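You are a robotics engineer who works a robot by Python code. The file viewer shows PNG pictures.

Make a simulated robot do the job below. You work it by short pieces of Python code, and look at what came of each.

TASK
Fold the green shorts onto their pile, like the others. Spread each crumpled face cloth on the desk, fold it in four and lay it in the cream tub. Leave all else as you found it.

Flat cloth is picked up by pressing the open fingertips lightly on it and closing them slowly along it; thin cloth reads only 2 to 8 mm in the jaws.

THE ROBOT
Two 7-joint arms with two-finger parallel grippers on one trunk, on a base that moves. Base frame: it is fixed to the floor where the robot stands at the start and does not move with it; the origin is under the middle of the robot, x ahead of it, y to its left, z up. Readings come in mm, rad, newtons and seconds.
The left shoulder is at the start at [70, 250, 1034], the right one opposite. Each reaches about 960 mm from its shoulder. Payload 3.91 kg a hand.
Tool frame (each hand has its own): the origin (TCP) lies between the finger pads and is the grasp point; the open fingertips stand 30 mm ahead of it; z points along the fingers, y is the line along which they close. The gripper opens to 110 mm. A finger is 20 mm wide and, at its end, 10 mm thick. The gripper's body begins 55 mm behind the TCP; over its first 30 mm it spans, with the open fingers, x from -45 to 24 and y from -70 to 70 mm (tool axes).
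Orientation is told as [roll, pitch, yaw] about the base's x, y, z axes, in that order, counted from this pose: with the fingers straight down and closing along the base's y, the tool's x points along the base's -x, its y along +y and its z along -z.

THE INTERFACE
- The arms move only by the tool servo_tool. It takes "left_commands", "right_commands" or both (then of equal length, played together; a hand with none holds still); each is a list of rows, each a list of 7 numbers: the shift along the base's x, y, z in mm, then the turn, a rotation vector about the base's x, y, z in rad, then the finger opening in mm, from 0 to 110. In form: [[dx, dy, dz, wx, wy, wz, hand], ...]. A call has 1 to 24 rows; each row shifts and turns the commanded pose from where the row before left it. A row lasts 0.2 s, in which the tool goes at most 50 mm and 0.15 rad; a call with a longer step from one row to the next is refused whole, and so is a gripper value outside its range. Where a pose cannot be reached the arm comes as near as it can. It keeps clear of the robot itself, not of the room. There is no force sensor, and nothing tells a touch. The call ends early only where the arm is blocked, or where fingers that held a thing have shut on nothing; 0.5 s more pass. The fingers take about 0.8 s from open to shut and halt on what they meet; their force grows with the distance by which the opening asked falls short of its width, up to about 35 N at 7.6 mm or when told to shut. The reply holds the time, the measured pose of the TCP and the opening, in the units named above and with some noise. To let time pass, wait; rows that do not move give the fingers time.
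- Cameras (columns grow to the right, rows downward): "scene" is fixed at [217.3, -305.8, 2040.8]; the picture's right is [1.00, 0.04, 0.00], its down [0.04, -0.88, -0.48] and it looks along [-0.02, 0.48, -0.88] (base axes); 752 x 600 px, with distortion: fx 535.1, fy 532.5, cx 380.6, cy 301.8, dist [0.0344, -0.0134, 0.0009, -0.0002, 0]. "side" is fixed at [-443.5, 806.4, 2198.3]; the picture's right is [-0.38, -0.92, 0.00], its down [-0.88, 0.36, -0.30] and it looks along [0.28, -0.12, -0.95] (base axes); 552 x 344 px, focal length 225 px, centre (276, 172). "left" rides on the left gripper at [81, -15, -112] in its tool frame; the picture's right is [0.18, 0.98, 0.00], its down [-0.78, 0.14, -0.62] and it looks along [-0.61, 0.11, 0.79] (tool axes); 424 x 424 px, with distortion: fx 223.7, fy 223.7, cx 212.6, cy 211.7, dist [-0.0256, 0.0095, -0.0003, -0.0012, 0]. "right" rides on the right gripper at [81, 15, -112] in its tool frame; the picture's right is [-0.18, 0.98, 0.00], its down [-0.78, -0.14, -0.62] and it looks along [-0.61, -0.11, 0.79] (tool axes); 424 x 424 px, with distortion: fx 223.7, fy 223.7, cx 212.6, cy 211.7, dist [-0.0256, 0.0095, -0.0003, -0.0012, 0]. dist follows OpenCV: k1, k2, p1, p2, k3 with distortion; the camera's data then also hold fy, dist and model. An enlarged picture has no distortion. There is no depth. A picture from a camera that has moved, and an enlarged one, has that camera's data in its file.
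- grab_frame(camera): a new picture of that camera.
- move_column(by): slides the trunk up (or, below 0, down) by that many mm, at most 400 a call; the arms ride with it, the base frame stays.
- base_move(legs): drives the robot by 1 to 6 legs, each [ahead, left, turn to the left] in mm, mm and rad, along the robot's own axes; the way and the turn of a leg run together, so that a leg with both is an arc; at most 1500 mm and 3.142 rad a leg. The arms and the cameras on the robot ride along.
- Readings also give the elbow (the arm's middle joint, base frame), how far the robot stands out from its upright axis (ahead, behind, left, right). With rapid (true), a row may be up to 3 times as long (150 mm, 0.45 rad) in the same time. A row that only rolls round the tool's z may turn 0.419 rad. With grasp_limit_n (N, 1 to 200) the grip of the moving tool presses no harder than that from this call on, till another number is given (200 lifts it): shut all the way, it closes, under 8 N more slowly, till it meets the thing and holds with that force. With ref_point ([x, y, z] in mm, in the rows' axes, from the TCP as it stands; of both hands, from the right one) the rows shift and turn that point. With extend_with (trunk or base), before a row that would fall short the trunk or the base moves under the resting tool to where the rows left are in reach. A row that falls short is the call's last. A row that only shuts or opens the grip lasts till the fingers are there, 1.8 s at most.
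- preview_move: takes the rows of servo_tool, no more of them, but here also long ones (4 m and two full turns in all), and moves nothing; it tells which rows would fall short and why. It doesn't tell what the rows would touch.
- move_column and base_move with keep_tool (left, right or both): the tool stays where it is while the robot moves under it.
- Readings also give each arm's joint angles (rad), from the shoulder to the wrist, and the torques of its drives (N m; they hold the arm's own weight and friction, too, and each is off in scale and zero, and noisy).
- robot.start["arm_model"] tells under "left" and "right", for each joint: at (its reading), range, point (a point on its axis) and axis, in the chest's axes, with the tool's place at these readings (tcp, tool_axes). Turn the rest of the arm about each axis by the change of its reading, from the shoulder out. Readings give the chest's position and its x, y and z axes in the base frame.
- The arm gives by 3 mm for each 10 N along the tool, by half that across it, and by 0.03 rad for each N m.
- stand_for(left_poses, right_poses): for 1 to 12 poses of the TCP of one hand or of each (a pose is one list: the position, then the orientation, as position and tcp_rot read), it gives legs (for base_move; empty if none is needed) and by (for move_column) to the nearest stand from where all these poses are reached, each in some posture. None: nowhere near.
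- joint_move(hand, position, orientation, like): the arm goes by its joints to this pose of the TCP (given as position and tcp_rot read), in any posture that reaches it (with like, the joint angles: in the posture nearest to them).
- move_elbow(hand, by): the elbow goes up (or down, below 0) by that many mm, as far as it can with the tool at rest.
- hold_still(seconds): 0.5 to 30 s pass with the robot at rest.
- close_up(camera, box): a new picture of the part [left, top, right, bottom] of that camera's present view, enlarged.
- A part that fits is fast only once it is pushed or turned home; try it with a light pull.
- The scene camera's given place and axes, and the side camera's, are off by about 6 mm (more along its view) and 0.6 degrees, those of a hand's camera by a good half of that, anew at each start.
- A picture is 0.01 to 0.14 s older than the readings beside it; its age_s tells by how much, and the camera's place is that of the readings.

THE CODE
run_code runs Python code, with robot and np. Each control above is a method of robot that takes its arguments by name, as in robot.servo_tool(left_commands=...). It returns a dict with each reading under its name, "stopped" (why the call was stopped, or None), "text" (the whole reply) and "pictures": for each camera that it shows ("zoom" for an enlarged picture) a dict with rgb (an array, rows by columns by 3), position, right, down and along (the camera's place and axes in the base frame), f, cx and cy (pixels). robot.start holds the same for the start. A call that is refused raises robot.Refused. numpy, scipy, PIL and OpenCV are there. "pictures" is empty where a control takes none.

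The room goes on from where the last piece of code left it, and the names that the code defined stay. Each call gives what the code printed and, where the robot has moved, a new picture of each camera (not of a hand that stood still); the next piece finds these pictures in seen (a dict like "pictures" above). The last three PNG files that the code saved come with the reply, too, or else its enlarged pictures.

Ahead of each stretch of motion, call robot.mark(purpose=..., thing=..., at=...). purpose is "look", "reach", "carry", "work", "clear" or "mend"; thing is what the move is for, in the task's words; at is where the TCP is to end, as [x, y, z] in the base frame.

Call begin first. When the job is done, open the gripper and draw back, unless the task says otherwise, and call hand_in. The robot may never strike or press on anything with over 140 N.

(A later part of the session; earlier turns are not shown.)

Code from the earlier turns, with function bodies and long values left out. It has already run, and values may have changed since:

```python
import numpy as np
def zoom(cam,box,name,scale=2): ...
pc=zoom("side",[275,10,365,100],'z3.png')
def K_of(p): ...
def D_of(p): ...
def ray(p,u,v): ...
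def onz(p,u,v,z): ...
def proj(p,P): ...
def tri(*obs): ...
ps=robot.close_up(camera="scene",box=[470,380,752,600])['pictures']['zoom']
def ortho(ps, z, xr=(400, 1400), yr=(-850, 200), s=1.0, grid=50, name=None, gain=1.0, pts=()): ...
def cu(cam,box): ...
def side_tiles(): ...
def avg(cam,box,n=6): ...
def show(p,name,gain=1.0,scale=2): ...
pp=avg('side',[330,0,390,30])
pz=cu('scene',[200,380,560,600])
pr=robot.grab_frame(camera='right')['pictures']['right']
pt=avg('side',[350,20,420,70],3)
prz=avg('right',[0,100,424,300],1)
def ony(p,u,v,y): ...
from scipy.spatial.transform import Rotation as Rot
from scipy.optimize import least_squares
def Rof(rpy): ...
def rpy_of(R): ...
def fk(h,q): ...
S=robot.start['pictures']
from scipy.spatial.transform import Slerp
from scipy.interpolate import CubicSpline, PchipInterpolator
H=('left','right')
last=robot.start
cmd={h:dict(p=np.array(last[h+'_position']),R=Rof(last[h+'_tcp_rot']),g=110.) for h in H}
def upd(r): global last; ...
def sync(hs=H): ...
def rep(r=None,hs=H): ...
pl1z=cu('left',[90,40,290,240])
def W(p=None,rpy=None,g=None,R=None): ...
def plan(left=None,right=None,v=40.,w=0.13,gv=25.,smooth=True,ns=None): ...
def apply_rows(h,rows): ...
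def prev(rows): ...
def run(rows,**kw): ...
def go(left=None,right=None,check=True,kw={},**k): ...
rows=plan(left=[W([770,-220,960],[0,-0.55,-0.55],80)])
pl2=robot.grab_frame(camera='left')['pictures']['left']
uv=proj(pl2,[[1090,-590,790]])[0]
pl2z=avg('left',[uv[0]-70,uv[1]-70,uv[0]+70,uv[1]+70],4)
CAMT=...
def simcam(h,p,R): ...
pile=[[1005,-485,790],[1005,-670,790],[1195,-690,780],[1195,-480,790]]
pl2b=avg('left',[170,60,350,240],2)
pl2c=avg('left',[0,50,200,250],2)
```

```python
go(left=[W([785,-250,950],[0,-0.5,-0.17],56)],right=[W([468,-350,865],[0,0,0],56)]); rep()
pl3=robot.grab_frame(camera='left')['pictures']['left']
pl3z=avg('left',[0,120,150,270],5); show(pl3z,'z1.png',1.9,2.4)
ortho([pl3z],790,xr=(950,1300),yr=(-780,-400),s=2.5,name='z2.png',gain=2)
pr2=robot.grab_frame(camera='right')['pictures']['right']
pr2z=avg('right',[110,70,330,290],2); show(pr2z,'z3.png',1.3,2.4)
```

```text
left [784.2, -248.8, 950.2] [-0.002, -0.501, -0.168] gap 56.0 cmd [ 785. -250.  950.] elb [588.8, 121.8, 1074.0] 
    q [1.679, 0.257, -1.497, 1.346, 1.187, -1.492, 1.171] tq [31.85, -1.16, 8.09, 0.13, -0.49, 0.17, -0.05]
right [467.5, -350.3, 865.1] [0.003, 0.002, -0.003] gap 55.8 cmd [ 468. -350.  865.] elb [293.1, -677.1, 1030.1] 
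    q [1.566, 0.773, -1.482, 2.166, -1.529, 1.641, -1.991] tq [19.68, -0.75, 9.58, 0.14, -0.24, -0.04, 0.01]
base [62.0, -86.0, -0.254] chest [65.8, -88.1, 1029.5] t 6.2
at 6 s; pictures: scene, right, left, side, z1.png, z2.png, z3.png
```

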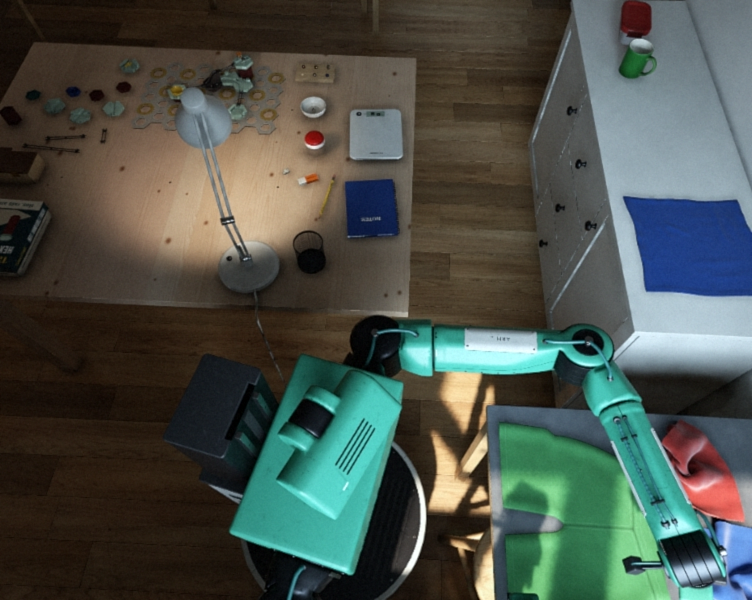

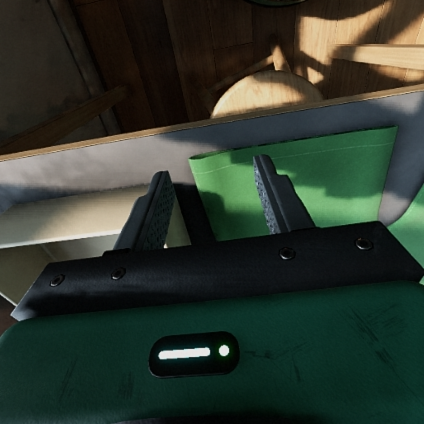

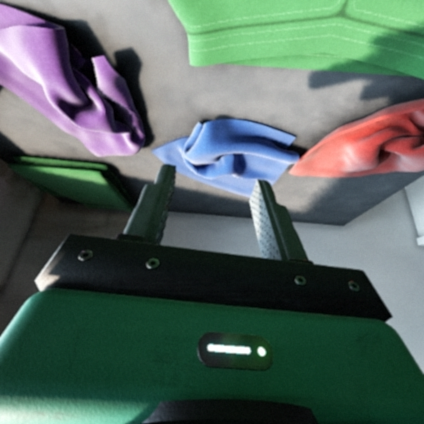

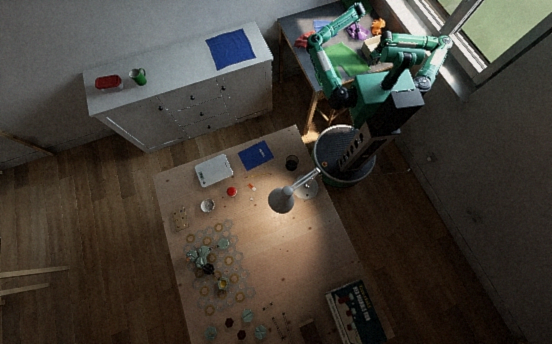

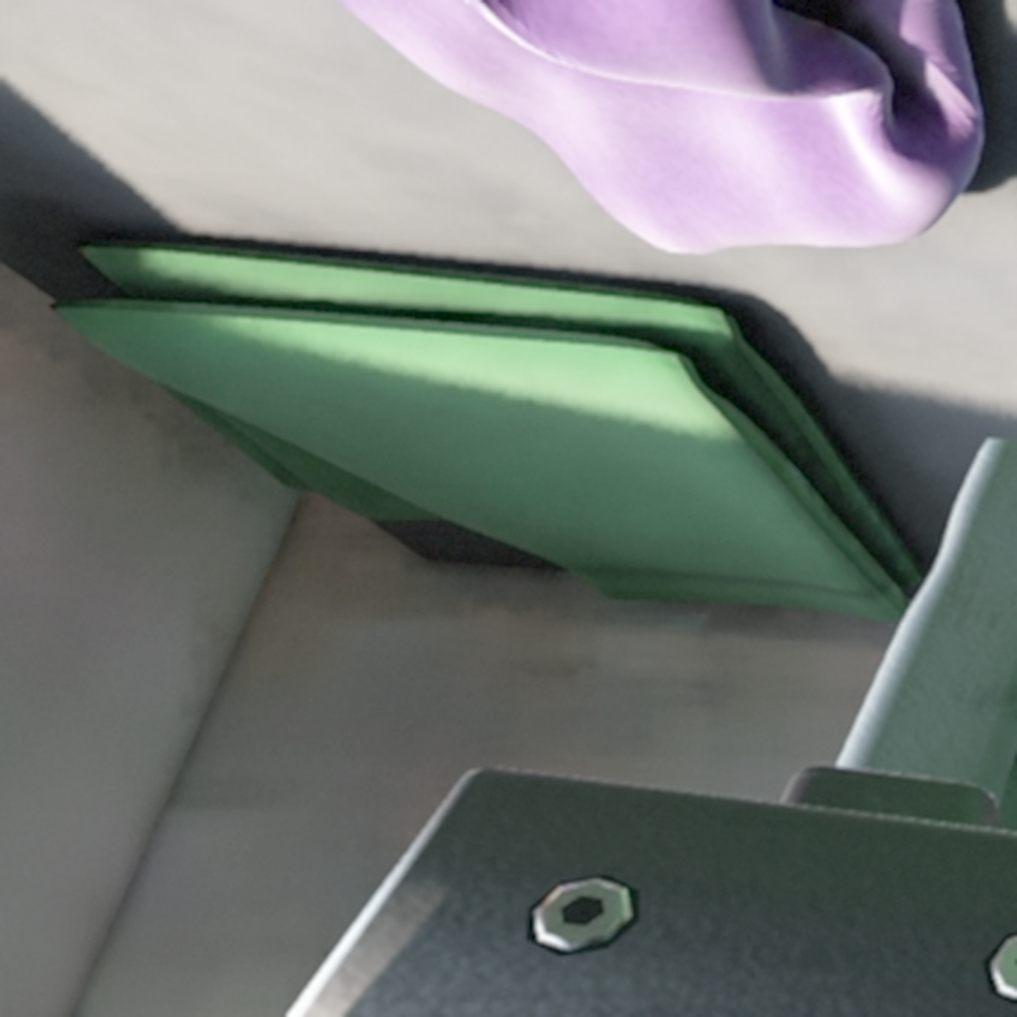

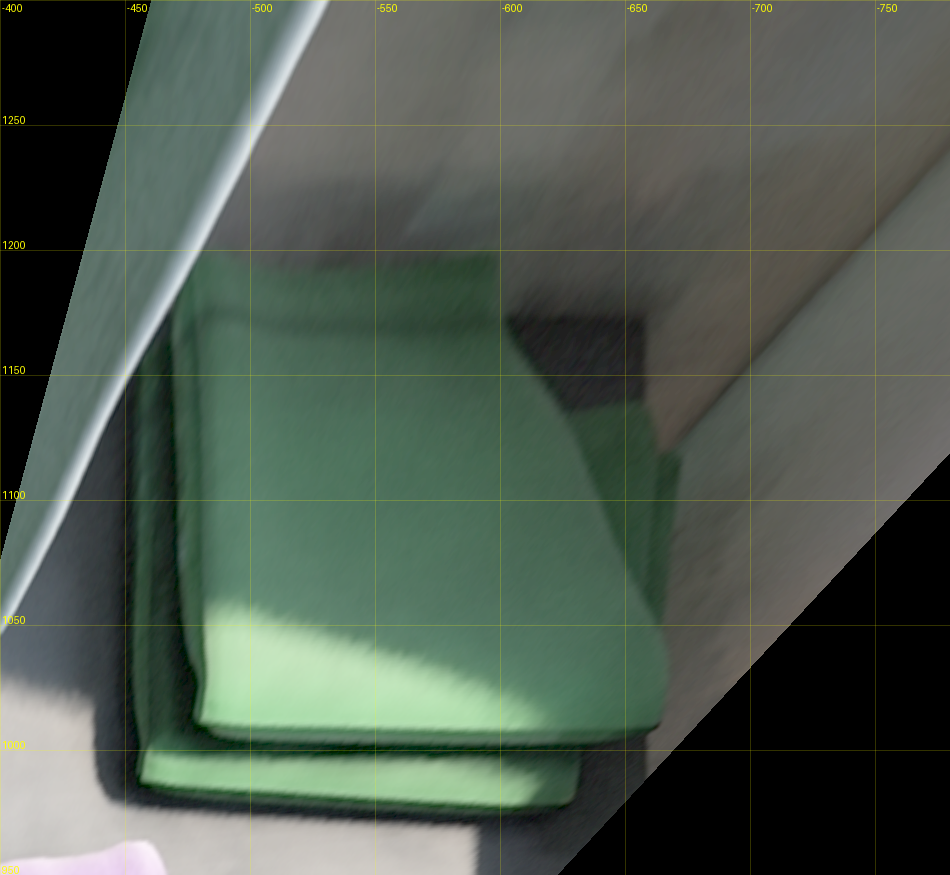

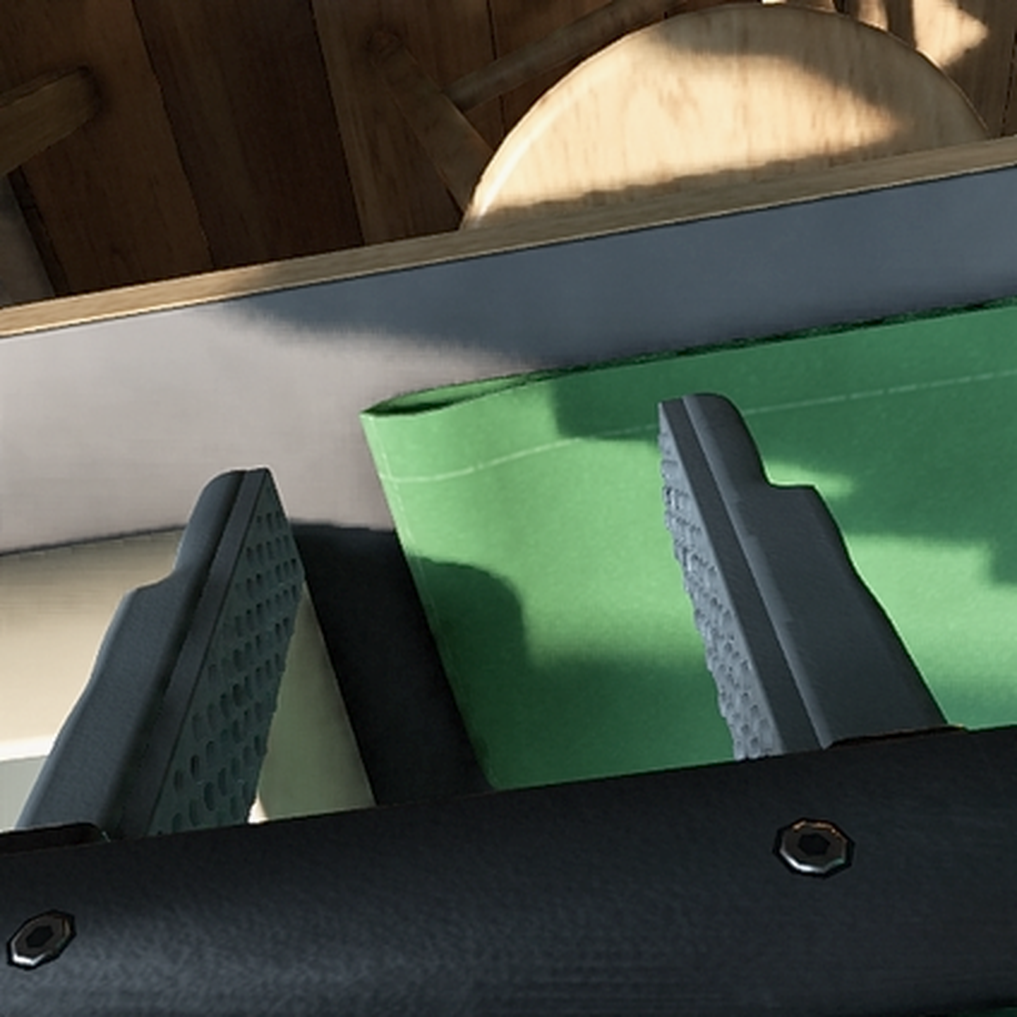

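```python
def corr(p,d):
    q=dict(p); Rm=np.array([p['right'],p['down'],p['along']]).T
    q['position']=np.array(p['position'])+Rm@d[:3]; Rn=Rm@Rot.from_rotvec(d[3:6]).as_matrix()
    q['right'],q['down'],q['along']=Rn.T; return q
def O(cam,view,p,u,v,s=1): return (cam,view,p,(u+0.5)/s-0.5,(v+0.5)/s-0.5)
F={
 'ptl':([O('left',3,pl3z,679,354,2.4),O('side',0,pp,415,287,2)],None),
 'ptr':([O('left',3,pl3z,56,306,2.4),O('side',0,pp,780,175,2),O('left',2,pl2z,213,436,2.4)],None),
 'pll':([O('left',3,pl3z,722,309,2.4),O('side',0,pp,390,328,2),O('left',2,pl2z,665,340,2.4)],None),
 'plr':([O('left',3,pl3z,81,247,2.4),O('side',0,pp,757,228,2),O('left',2,pl2z,223,386,2.4)],None),
 'pfl':([O('side',0,pp,218,15,2),O('left',2,pl2z,912,588,2.4)],None),
 'b1':([O('left',2,pl2b,838,305,2.4),O('side',0,pc,557,217,2),O('scene',0,ps,618,399)],3),
 'b2':([O('left',2,pl2b,750,707,2.4),O('side',0,pc,503,76,2)],3),
 'b3':([O('left',2,pl2b,114,572,2.4),O('side',0,pc,726,120,2)],3),
 'r1':([O('left',2,pl2b,890,518,2.4),O('scene',0,ps,729,381)],3),
 'wr':([O('left',2,pl2b,112,131,2.4),O('side',0,pc,724,241,2),O('left',3,pl3,191,66)],None),
 'crotch':([O('left',1,pl1z,213,166,2.4),O('scene',0,ps,249,396),O('side',0,pc,694,424,2)],5),
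 'wm':([O('left',1,pl1z,362,806,2.4),O('scene',0,ps,437,404),O('side',0,pc,633,317,2),O('left',3,pl3,345,14)],6),
 'hro':([O('right',0,prz,566,428,2.5),O('right',1,pr2z,361,412,2.4)],4),
 'hri':([O('right',0,prz,985,360,2.5),O('scene',0,ps,96,421),O('side',0,pc,777,509,2),O('right',1,pr2,397.5,126)],4),
 'hlo':([O('scene',0,ps,80,119),O('side',0,pc,553,583,2)],4),
 'hli':([O('scene',0,ps,91,348),O('side',0,pc,722,527,2)],4),
 'dc':([O('scene',0,ps,48,73),O('side',0,pc,520,624,2)],0),
 'tub':([O('side',0,pt,428,530,2),O('right',0,prz,522,567,2.5)],None),
 'stool':([O('scene',0,pz,700,640,1.4),O('right',0,pr,558,90,2)],'floor'),
 'dress':([O('scene',0,S['scene'],636,333),O('side',0,pc,192,372,2)],None),
 'lamp':([O('scene',0,S['scene'],194,100),O('side',0,S['side'],282,198)],None),
 'tabc':([O('scene',0,S['scene'],408,312),O('side',0,S['side'],296,125)],None),
}
cams=['scene','side','left','right']
def BA(F,zprior=None,known={}):
    names=list(F); views=sorted({(o[0],o[1]) for n in names for o in F[n][0] if o[0] in H})
    X0=[known[n][0] if n in known else tri(*[(o[2],o[3],o[4]) for o in F[n][0]])[0] for n in names]
    x0=np.r_[np.zeros(24),np.zeros(6*len(views)),765,np.ravel(X0)]
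    sig={'scene':[4,4,8]+[0.007]*3,'side':[4,4,8]+[0.007]*3,'left':[2.5]*3+[0.004]*3,'right':[2.5]*3+[0.004]*3}
    nv=len(views)
    def res(x):
        out=[];zd=x[24+6*nv];X=x[25+6*nv:].reshape(-1,3)
        for i,c in enumerate(cams): out+=list(x[6*i:6*i+6]/sig[c])
        for i in range(nv): out+=list(x[24+6*i:30+6*i]/[1.5,1.5,1.5,.003,.003,.003])
        if zprior: out.append((zd-zprior[0])/zprior[1])
        for n,P in zip(names,X):
            for cam,vw,p,u,v in F[n][0]:
                d=x[6*cams.index(cam):6*cams.index(cam)+6].copy()
                if cam in H: i=views.index((cam,vw)); d=d+x[24+6*i:30+6*i]
                dist=np.linalg.norm(P-p['position']); s=max(0.8,1.2*p['f']/dist)
                out+=list((proj(corr(p,d),P)[0]-[u,v])/s)
            c=F[n][1]
            if c=='floor': out.append(P[2]/8)
            elif c is not None: out.append((P[2]-zd-c)/1.5)
            if n in known: out+=list((P-known[n][0])/known[n][1])
        return np.array(out)
    s=least_squares(res,x0,loss='soft_l1',x_scale='jac')
    x=s.x; cov=np.linalg.pinv(s.jac.T@s.jac)
    print('cost',s.cost,'zdesk',x[24+6*nv],'+-',np.sqrt(cov[24+6*nv,24+6*nv]))
    D={c:x[6*i:6*i+6] for i,c in enumerate(cams)}
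    for c in cams: print(c,D[c].round(4))
    X=dict(zip(names,x[25+6*nv:].reshape(-1,3)))
    print({n:X[n].round(1).tolist() for n in X})
    return D,X,x[24+6*nv]
DC,XF,ZD=BA(F)
```

```text
cost 16.611673585320727 zdesk 761.8258576755269 +- 3.122123551866756
scene [-1.1343e+00 -2.6641e+00  3.0270e+00 -2.2000e-03  1.7000e-03  1.2000e-03]
side [-0.0044 -1.1843  0.4858 -0.0015 -0.0031 -0.0055]
left [-1.1132e+00 -2.6902e+00 -2.1443e+00 -1.0000e-04 -5.0000e-04 -9.0000e-04]
right [5.2900e-02 2.5137e+00 1.2623e+00 8.0000e-04 1.8000e-03 3.1000e-03]
{'ptl': [1023.9, -490.7, 779.0], 'ptr': [1021.5, -680.7, 779.6], 'pll': [1019.7, -479.7, 765.6], 'plr': [1009.6, -668.2, 766.3], 'pfl': [1213.3, -485.3, 779.5], 'b1': [912.6, -142.5, 764.8], 'b2': [1118.2, -170.5, 765.0], 'b3': [968.2, -373.3, 764.8], 'r1': [1006.0, -125.9, 764.7], 'wr': [813.4, -290.4, 766.5], 'crotch': [611.2, -152.6, 765.3], 'wm': [760.0, -153.2, 768.3], 'hro': [480.0, -376.0, 766.0], 'hri': [483.3, -177.8, 766.8], 'hlo': [486.8, 70.2, 767.1], 'hli': [484.3, -121.0, 765.3], 'dc': [461.4, 114.8, 760.6], 'tub': [516.6, -405.0, 825.8], 'stool': [416.0, -123.6, -2.8], 'dress': [844.9, 311.7, 791.0], 'lamp': [-264.4, 704.0, 1152.0], 'tabc': [263.2, 367.8, 752.0]}
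at 6 s; pictures: none, as the robot has not moved
```

```python
def C(p,cam): return corr(p,DC[cam])
def cuc(cam,box,n=1): return C(avg(cam,box,n),cam)
def gf(cam): return C(robot.grab_frame(camera=cam)['pictures'][cam],cam)
go(left=[W([792,-268,860],[0,-0.1,0],50),W([796,-270,812],[0,0,0],50)],right=[W([486,-354,835],[0,0,0],50),W([493,-355,812],[0,0,0],50)]); rep()
def handview(h,name,box=(110,70,310,270),gain=1.3,scale=2):
    p=cuc(h,list(box)); show(p,name,gain,scale); return p
a1=handview('left','z1.png'); a2=handview('right','z2.png')
```

```text
left [795.8, -269.9, 813.2] [0.002, -0.004, 0.0] gap 51.6 cmd [ 796. -270.  812.] elb [576.0, 34.1, 1002.2] 
    q [1.494, 0.035, -1.464, 0.798, 1.436, -1.587, 1.007] tq [34.62, -1.37, 5.73, 2.37, -0.29, 0.02, -0.06]
right [492.4, -354.3, 813.3] [-0.001, 0.002, 0.0] gap 51.6 cmd [ 493. -355.  812.] elb [300.0, -670.7, 1004.2] 
    q [1.48, 0.75, -1.536, 2.091, -1.644, 1.581, -2.053] tq [21.34, 0.17, 10.02, 1.63, -0.16, 0.09, 0.0]
base [62.0, -86.0, -0.254] chest [65.8, -88.7, 1030.3] t 8.7
at 9 s; pictures: scene, right, left, side, z1.png, z2.png
```

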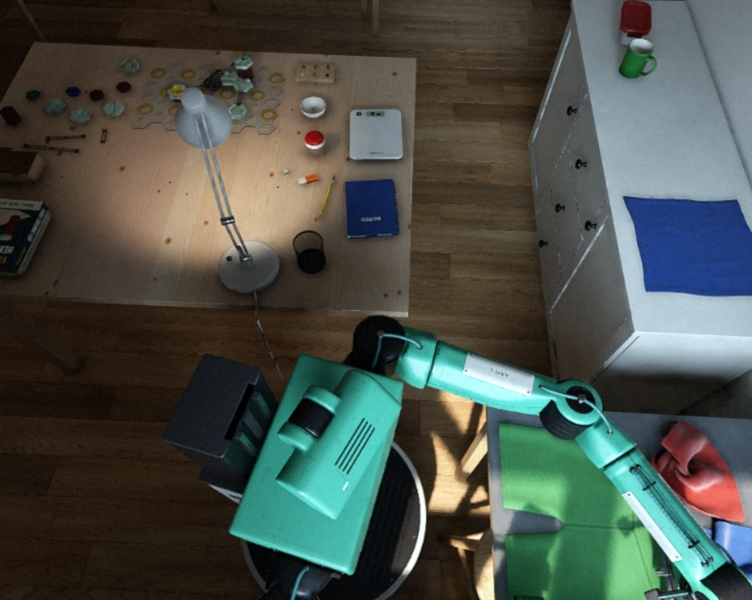

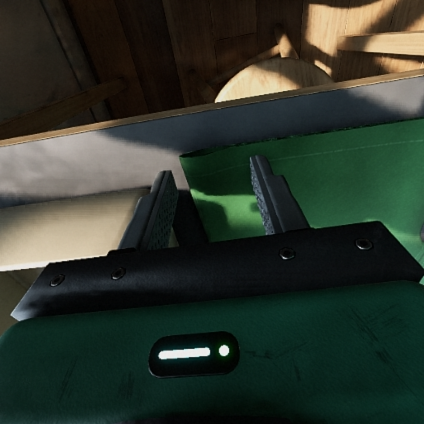

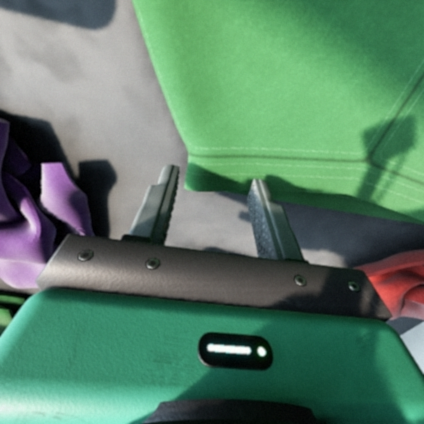

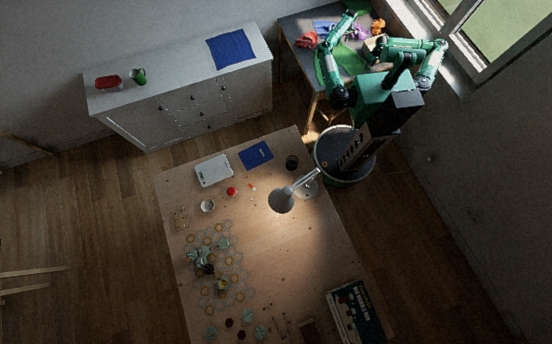

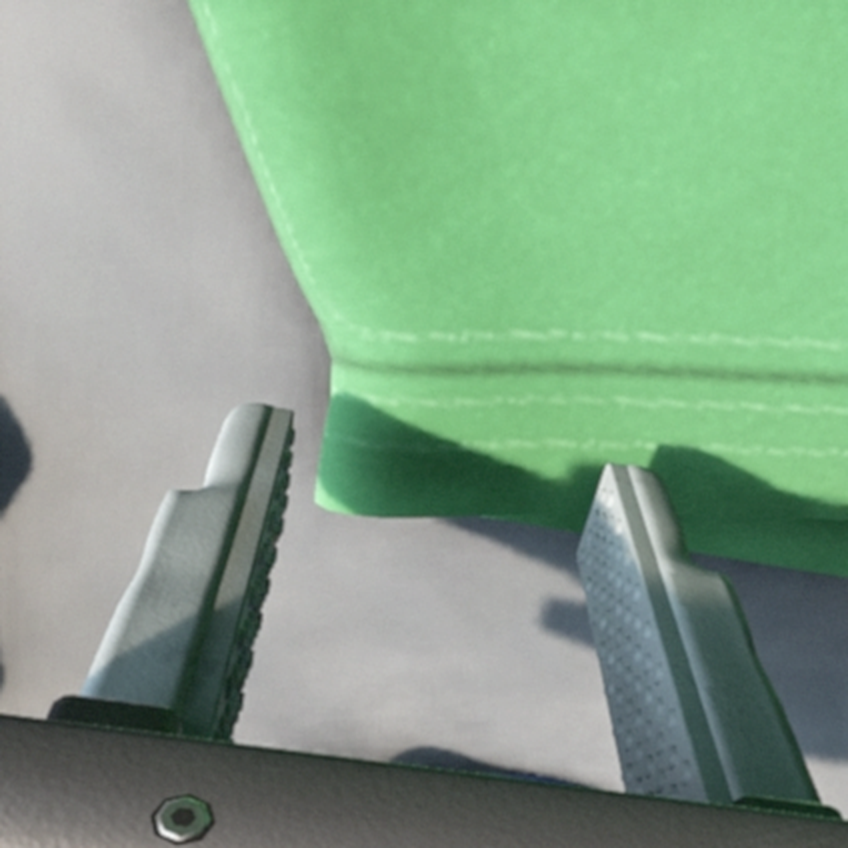

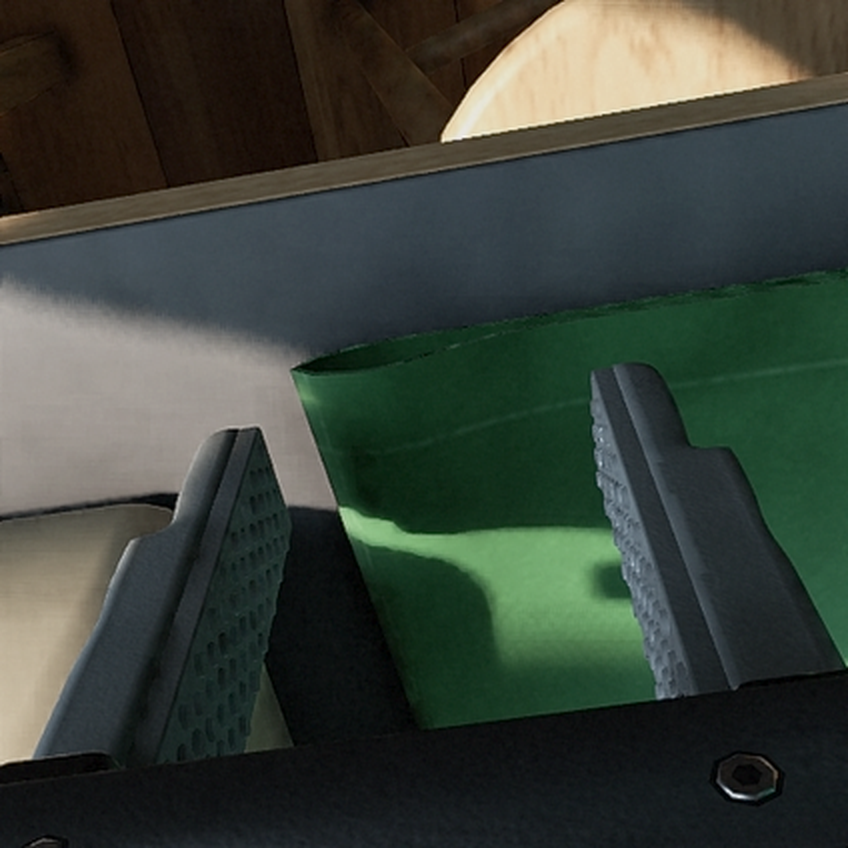

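```python
def px(p,u,v,s): return ((u+.5)/s-.5,(v+.5)/s-.5)
for h,p,obs in (('left',a1,[(293,410),(610,465)]),('right',a2,[(258,428),(591,372)])):
    P=np.array(last[h+'_position']);R=Rof(last[h+'_tcp_rot']);g=last[h+'_finger_gap']
    print(h,(proj(p,[P+R@[10,-g/2,30],P+R@[10,g/2,30]])*2).round().tolist(),obs)
    print([ (R.T@(onz(p,*px(p,u,v,2),P[2]-30)-P)).round(1) for u,v in obs])
print('waist corner',onz(a1,*px(a1,315,500,2),767), tri((a1,*px(a1,315,500,2)),(C(pl2b,'left'),*px(a1,112,131,2.4))))
print('hem corner',onz(a2,*px(a2,292,370,2),767), tri((a2,*px(a2,292,370,2)),(C(prz,'right'),*px(a1,566,428,2.5))))
def jac(h,r):
    p,R,pts=fk(h,r[h+'_joint angles']); q=np.array(r[h+'_joint angles']); J=np.zeros((3,7))
    for i in range(7):
        d=q.copy(); d[i]+=1e-4; J[:,i]=(fk(h,d)[0]-p)/1e-4/1000
    return J
def step(dl=None,dr=None,n=1):
    a={}
    if dl is not None: a['left']=np.array([[*(np.array(dl)/n),0,0,0,cmd['left']['g']]]*n)
    if dr is not None: a['right']=np.array([[*(np.array(dr)/n),0,0,0,cmd['right']['g']]]*n)
    return run(a)
def brief():
    print(' | '.join(f"{h} {last[h+'_position']} dz {last[h+'_position'][2]-cmd[h]['p'][2]:.1f} gap {last[h+'_finger_gap']} tq {last[h+'_joint torques'][:4]}" for h in H))
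```

```text
left [[299.0, 414.0], [598.0, 463.0]] [(293, 410), (610, 465)]
[array([ 10.7, -27. ,  29.9]), array([10.2, 27.9, 30. ])]
right [[271.0, 430.0], [580.0, 377.0]] [(258, 428), (591, 372)]
[array([ 10.8, -27.9,  30. ]), array([10.7, 27.5, 30. ])]
waist corner [ 812.38195975 -291.92570604  767.        ] (array([ 816. , -292.1,  761.9]), [0.3, 0.3])
hem corner [ 479.2774806  -377.70302293  767.        ] (array([ 475. , -375.3,  776.6]), [0.4, 0.4])
at 9 s; pictures: none, as the robot has not moved
```

```python
step([0,0,-12],[0,-1,-12]); brief()
for i in range(2):
    step([0,0,-3],[0,0,-3]); brief()
a1=handview('left','z1.png'); a2=handview('right','z2.png')
```

```text
left [795.5, -269.6, 801.4] dz 1.4 gap 51.6 tq [35.23, -1.22, 6.17, 2.51] | right [492.2, -355.5, 800.7] dz 0.7 gap 51.6 tq [20.33, 0.25, 9.62, 1.65]
left [795.4, -269.8, 797.7] dz 0.7 gap 51.6 tq [33.98, -1.51, 5.6, 2.15] | right [492.8, -355.2, 798.1] dz 1.1 gap 51.6 tq [20.56, 0.28, 9.75, 1.62]
left [795.1, -269.1, 795.7] dz 1.7 gap 51.6 tq [33.98, -1.98, 5.09, 2.27] | right [492.3, -355.4, 796.2] dz 2.2 gap 51.6 tq [19.17, 1.29, 9.21, 1.75]
at 11 s; pictures: scene, right, left, side, z1.png, z2.png
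```

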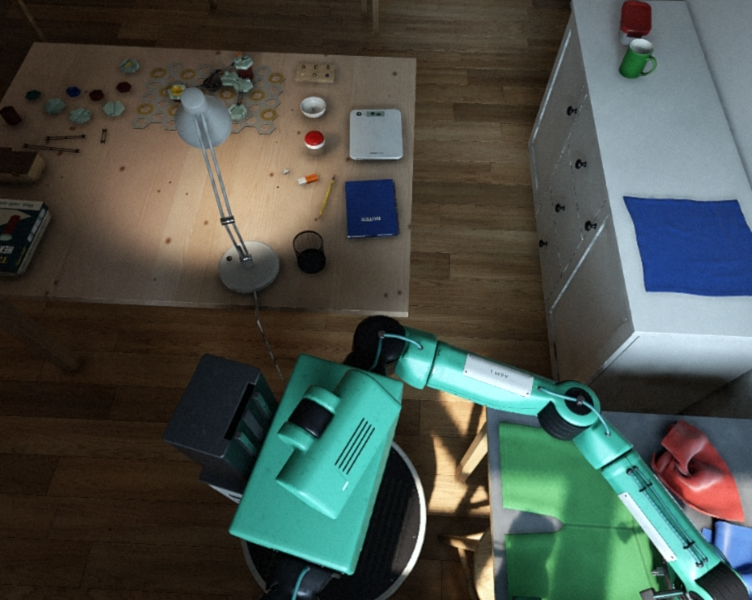

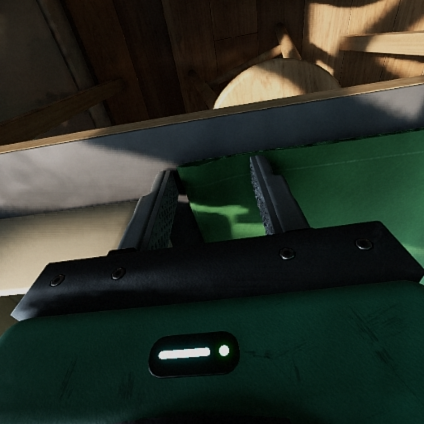

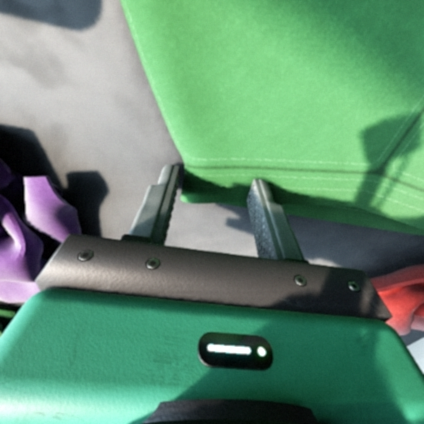

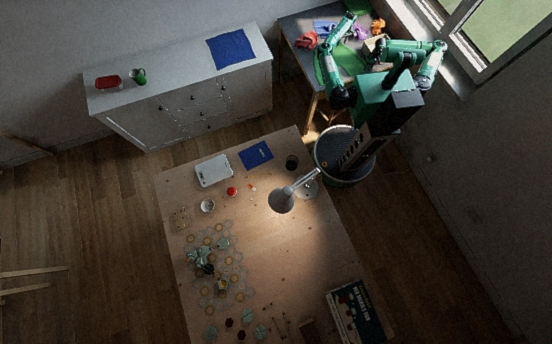

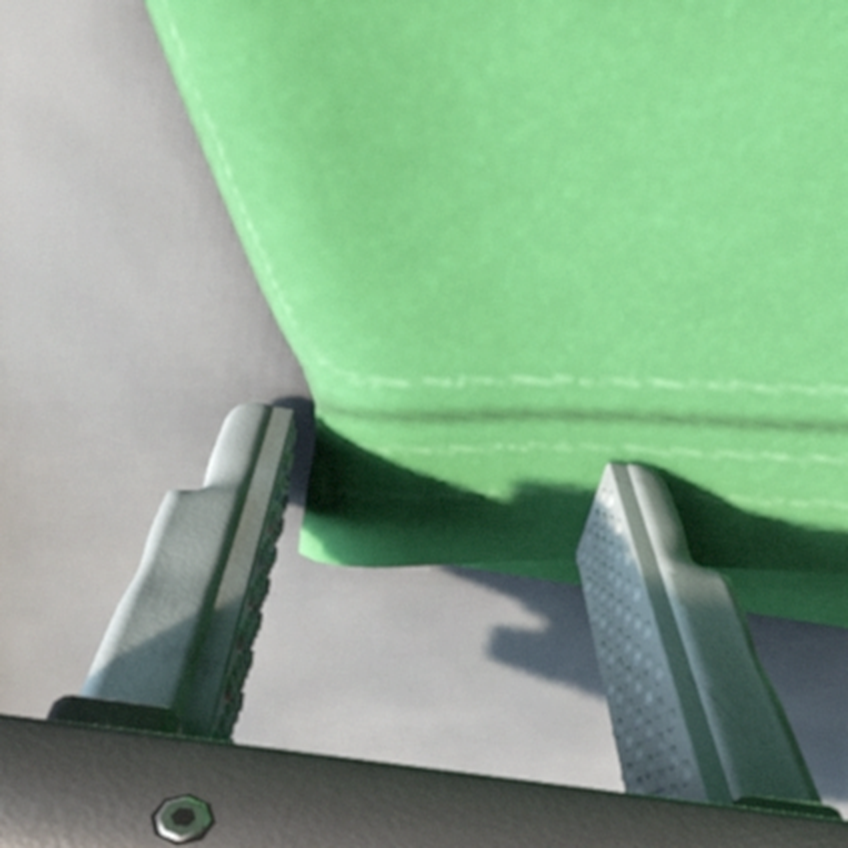

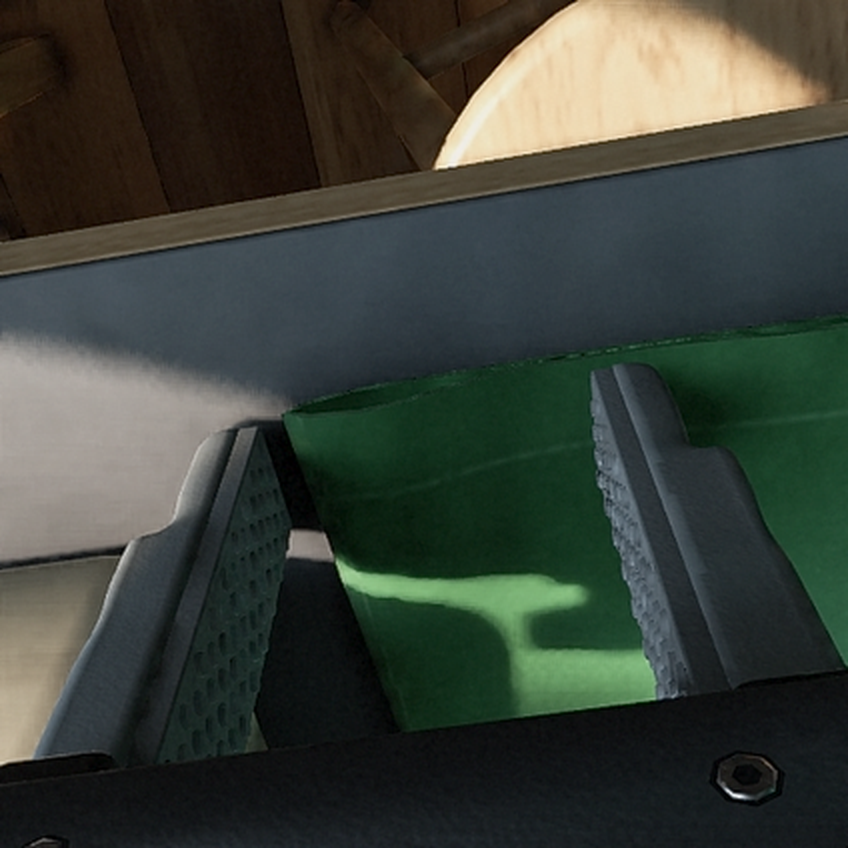

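```python
def pinch(hs,dirs,g0=None,frac=0.8,dz=-1.5,n=6,gend=14):
    rows={}
    for h,d in zip(hs,dirs):
        d=np.array([d[0],d[1],0.]); g=cmd[h]['g']; L=[]
        if dz: L.append([0,0,dz,0,0,0,g])
        for gi in np.linspace(g,gend,n+1)[1:]:
            L.append([*(d*frac*(g-gend)/n/2),0,0,0,gi])
        L.append([0,0,0,0,0,0,0])
        rows[h]=np.array(L,float)
    return run(rows)
pinch(H,[(0,1),(0,1)]); brief()
a1=handview('left','z1.png'); a2=handview('right','z2.png')
```

```text
left [795.3, -254.7, 794.6] dz 2.1 gap 6.0 tq [33.68, -0.77, 5.88, 2.07] | right [492.2, -340.7, 795.8] dz 3.3 gap 4.8 tq [17.92, 0.05, 7.53, 1.92]
at 17 s; pictures: scene, right, left, side, z1.png, z2.png
```

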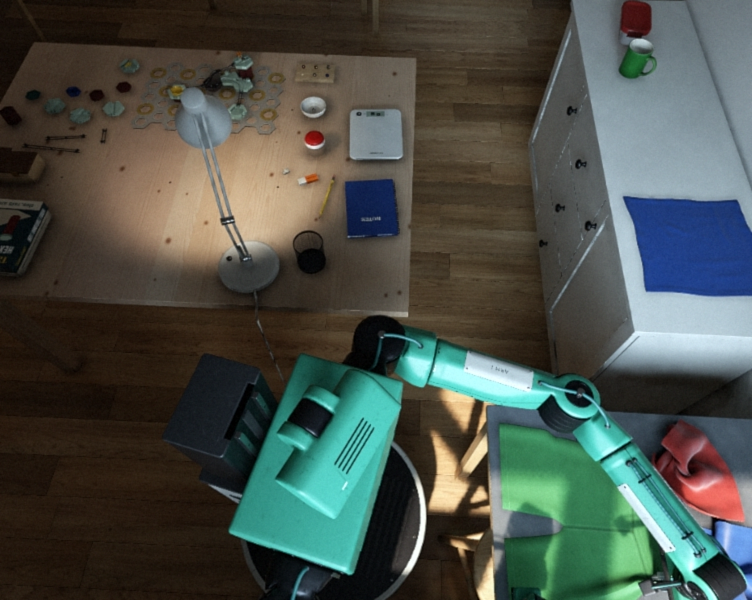

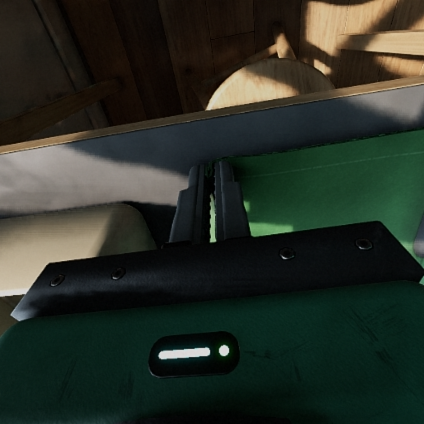

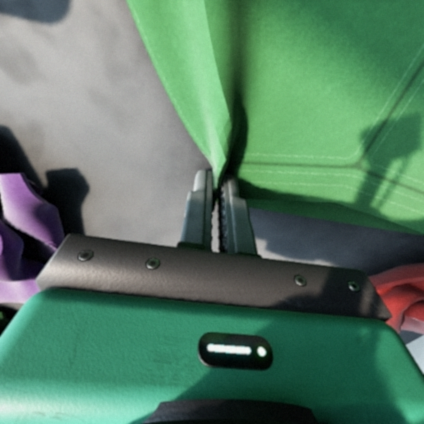

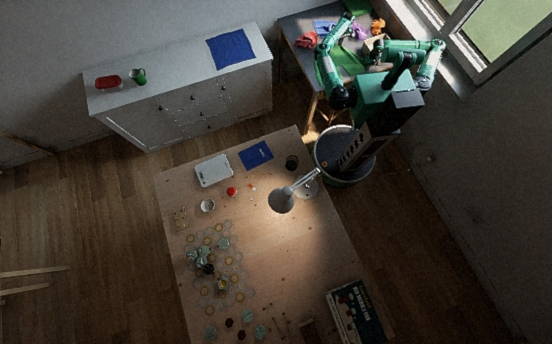

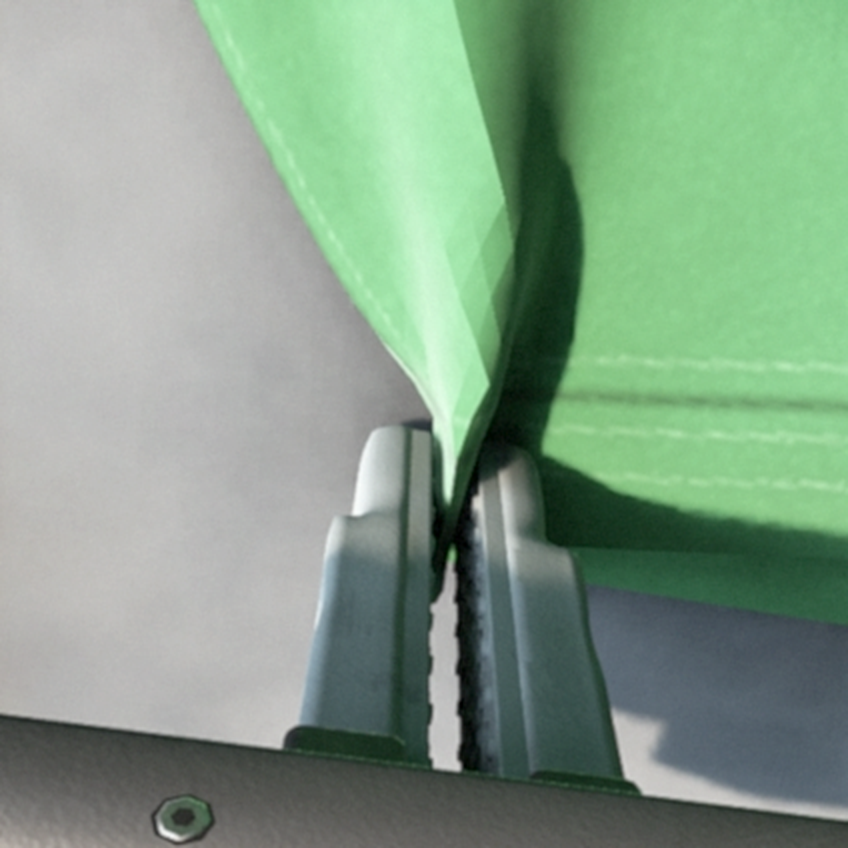

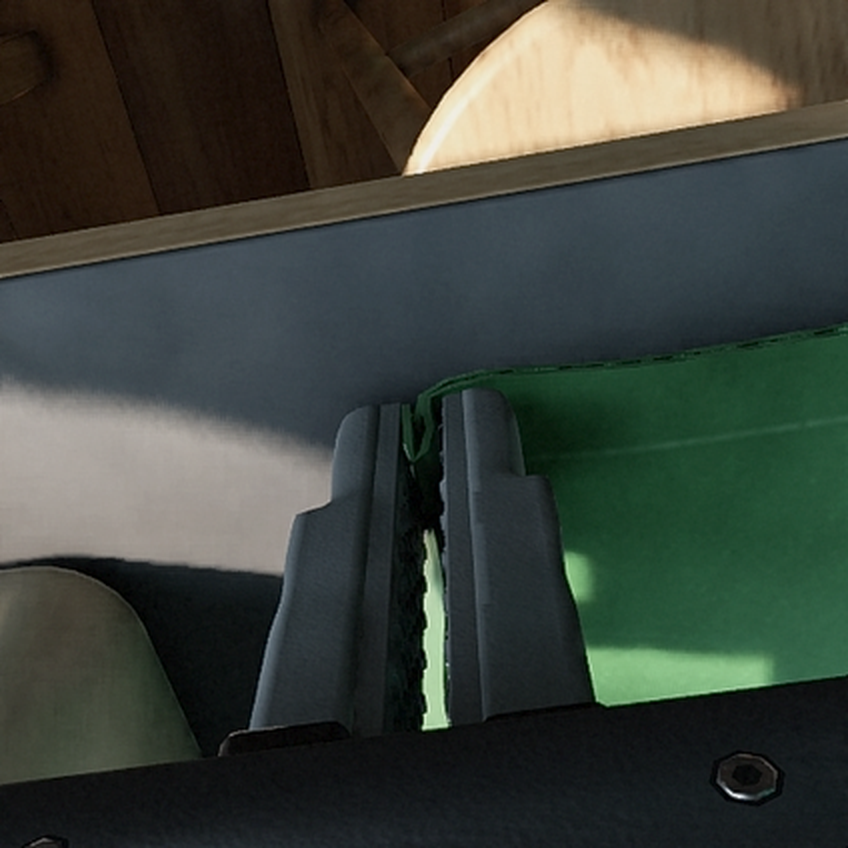

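```python
def TW(tip,rpy=None,g=None,R=None):
    R=Rof(rpy) if R is None else R
    return W(np.array(tip,float)-30*R[:,2],R=R,g=g)
def tip(h): return cmd[h]['p']+30*cmd[h]['R'][:,2]
def arcpts(a,b,hf,ths,zend=None):
    a=np.array(a,float);b=np.array(b,float); r=np.linalg.norm((b-a)[:2])/2; out=[]
    for t in ths:
        s=(1-np.cos(t))/2; p=a+(b-a)*s; p[2]+=hf*r*np.sin(t); out.append(p)
    return out
ths=np.linspace(0,np.pi,17)[1:]
aL,aR=tip('left')+[0,0,3],tip('right')+[0,0,3]
bL,bR=np.array([798,-59,781.]),np.array([498,26,781.])
def tilt(t,phi): return -phi*np.clip((t/np.pi-0.3)/0.65,0,1)
WL=[TW(p,[tilt(t,0.6),0,0]) for p,t in zip(arcpts(aL,bL,0.8,ths),ths)]
WR=[TW(p,[tilt(t,0.42),0,0]) for p,t in zip(arcpts(aR,bR,0.8,ths),ths)]
rows=plan(WL,WR,v=48); print(len(rows['left']),prev(rows))
robot.mark(purpose="work",thing="green shorts",at=WR[-1]['p'].tolist())
ok=go(WL[:9],WR[:9],v=48); rep()
show(cuc('scene',[470,380,752,600]),'z1.png',1.2,1.3); show(cuc('side',[290,10,400,90]),'z2.png',1.3,2)
```

```text
16 right hand would fall short: row 15, 16 (row 15: joint 2, 6 at its end (1 is at the shoulder); short by 9.0 mm and 0.017 rad; no clear posture reaches the last pose from here; it does with the base 71.0 mm ahead and 71.0 to the left and the trunk moved by 150.0; with extend_with the robot looks for a place from which the rows are in reach)
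left [796.5, -130.3, 882.6] [-0.244, -0.002, 0.0] gap 5.2 cmd [ 797.2 -130.9  881. ] elb [583.1, 216.1, 1004.0] 
    q [1.48, 0.49, -1.306, 1.283, 1.552, -1.548, 1.026] tq [32.18, 0.26, 8.06, 1.65, -0.06, 0.12, -0.12]
right [495.1, -116.2, 949.5] [-0.169, 0.0, -0.002] gap 4.4 cmd [ 496.  -116.9  948.6] elb [441.0, -450.1, 1131.9] 
    q [1.822, 0.073, -1.522, 1.805, -1.328, 1.745, -1.651] tq [21.97, 1.0, 10.61, -1.76, -0.23, 0.1, -0.1]
base [61.9, -86.0, -0.254] chest [66.0, -87.4, 1031.0] t 19.7
at 20 s; pictures: scene, right, left, side, z1.png, z2.png
```

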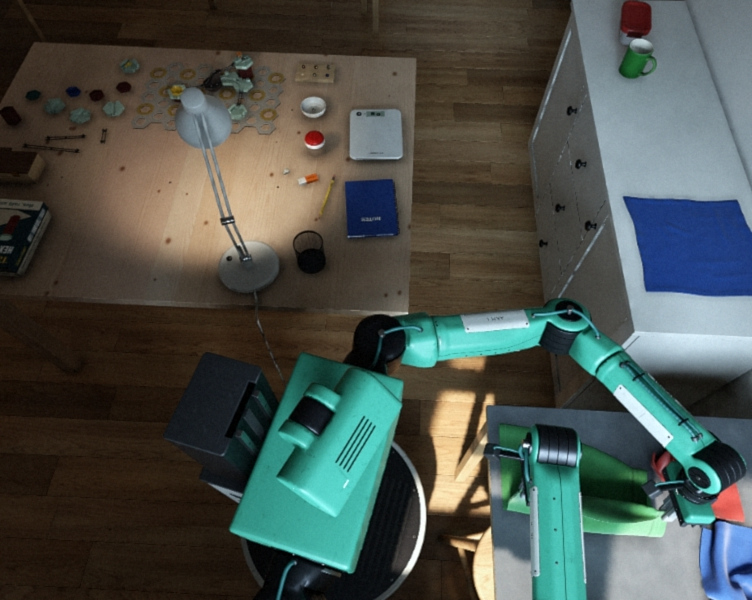

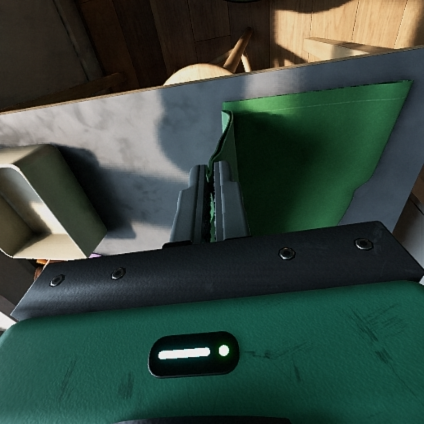

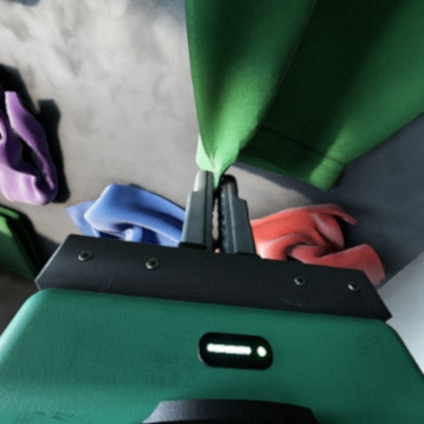

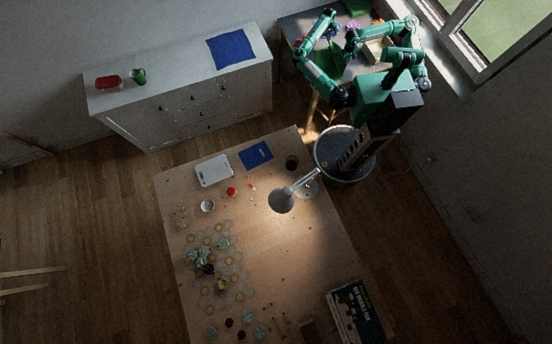

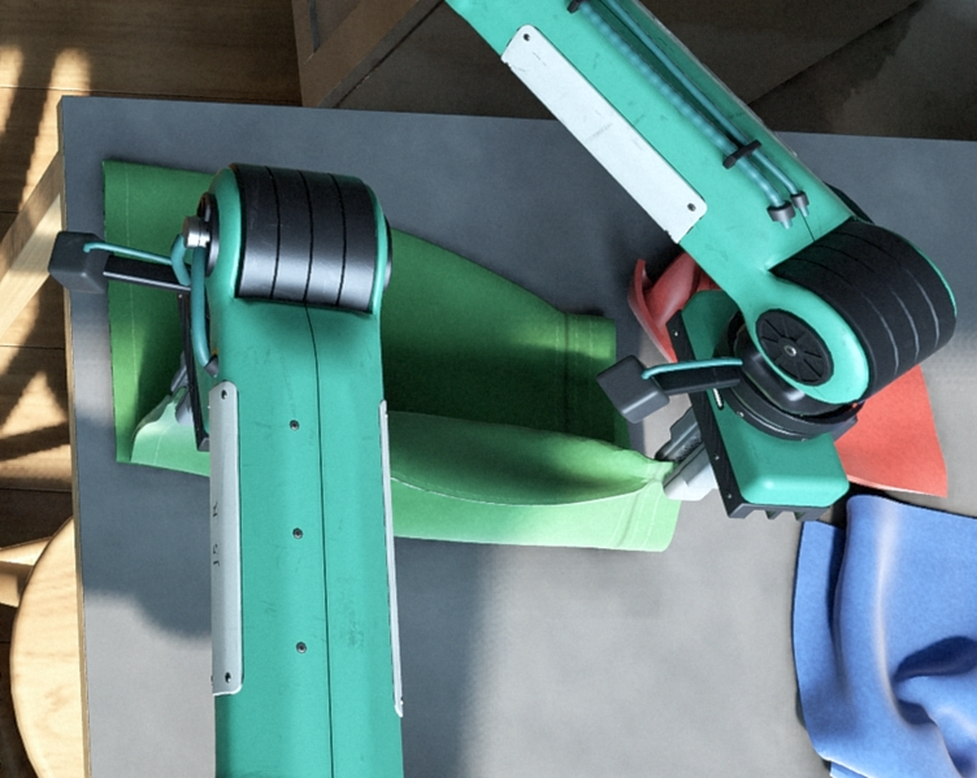

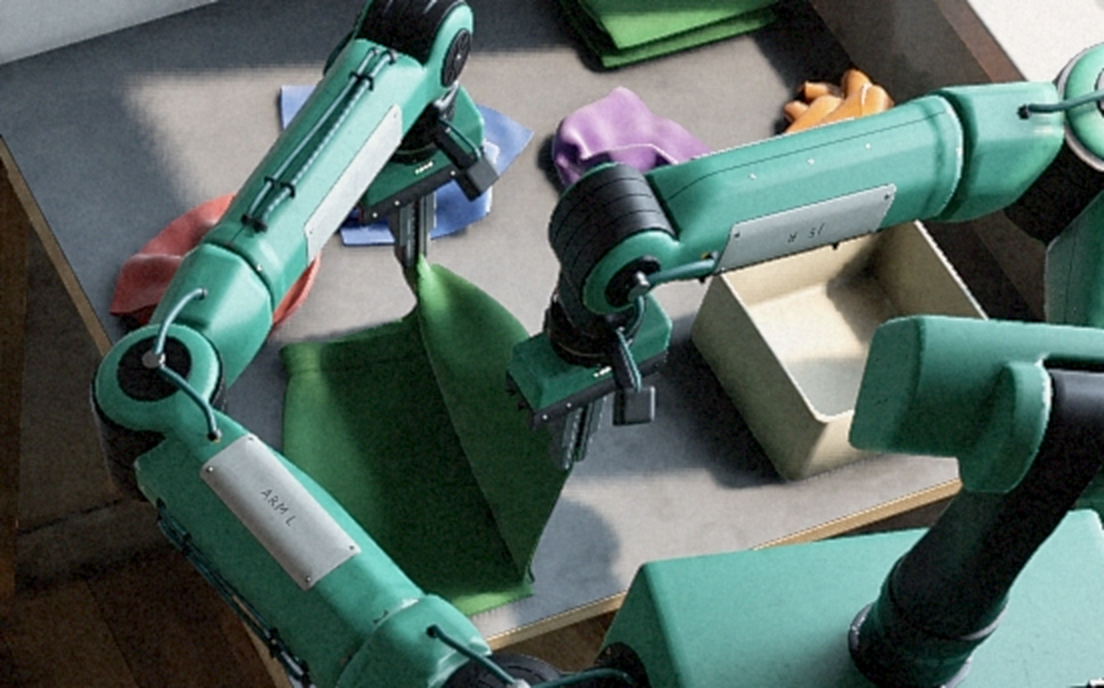

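```python
rl=np.linspace(-0.17,-0.30,8)[1:]
WR2=[TW(p,[r_,0,0]) for p,r_ in zip(arcpts(aR,bR,0.8,ths)[9:],rl)]
ok=go(WL[9:],WR2,v=48); rep()
a1=handview('left','z1.png',(90,50,350,310)); a2=handview('right','z2.png',(90,50,350,310)); show(cuc('scene',[470,380,752,600]),'z3.png',1.2,1.3)
```

```text
left [797.7, -40.7, 806.5] [-0.597, 0.003, -0.002] gap 5.0 cmd [798.  -42.1 805.8] elb [532.0, 324.0, 932.1] 
    q [1.213, 0.766, -1.159, 1.419, 1.703, -1.244, 0.785] tq [28.35, 2.22, 8.85, 3.28, 0.22, 0.45, -0.12]
right [497.2, 35.9, 810.7] [-0.3, -0.005, 0.0] gap 4.4 cmd [498.   34.9 809.7] elb [460.1, -271.7, 1064.2] 
    q [1.676, -0.386, -1.745, 1.422, -1.461, 1.674, -1.602] tq [20.31, 2.11, 9.99, 0.03, -0.02, 0.29, -0.11]
base [62.0, -86.0, -0.254] chest [66.3, -85.2, 1029.3] t 22.6
at 23 s; pictures: scene, right, left, side, z1.png, z2.png, z3.png
```

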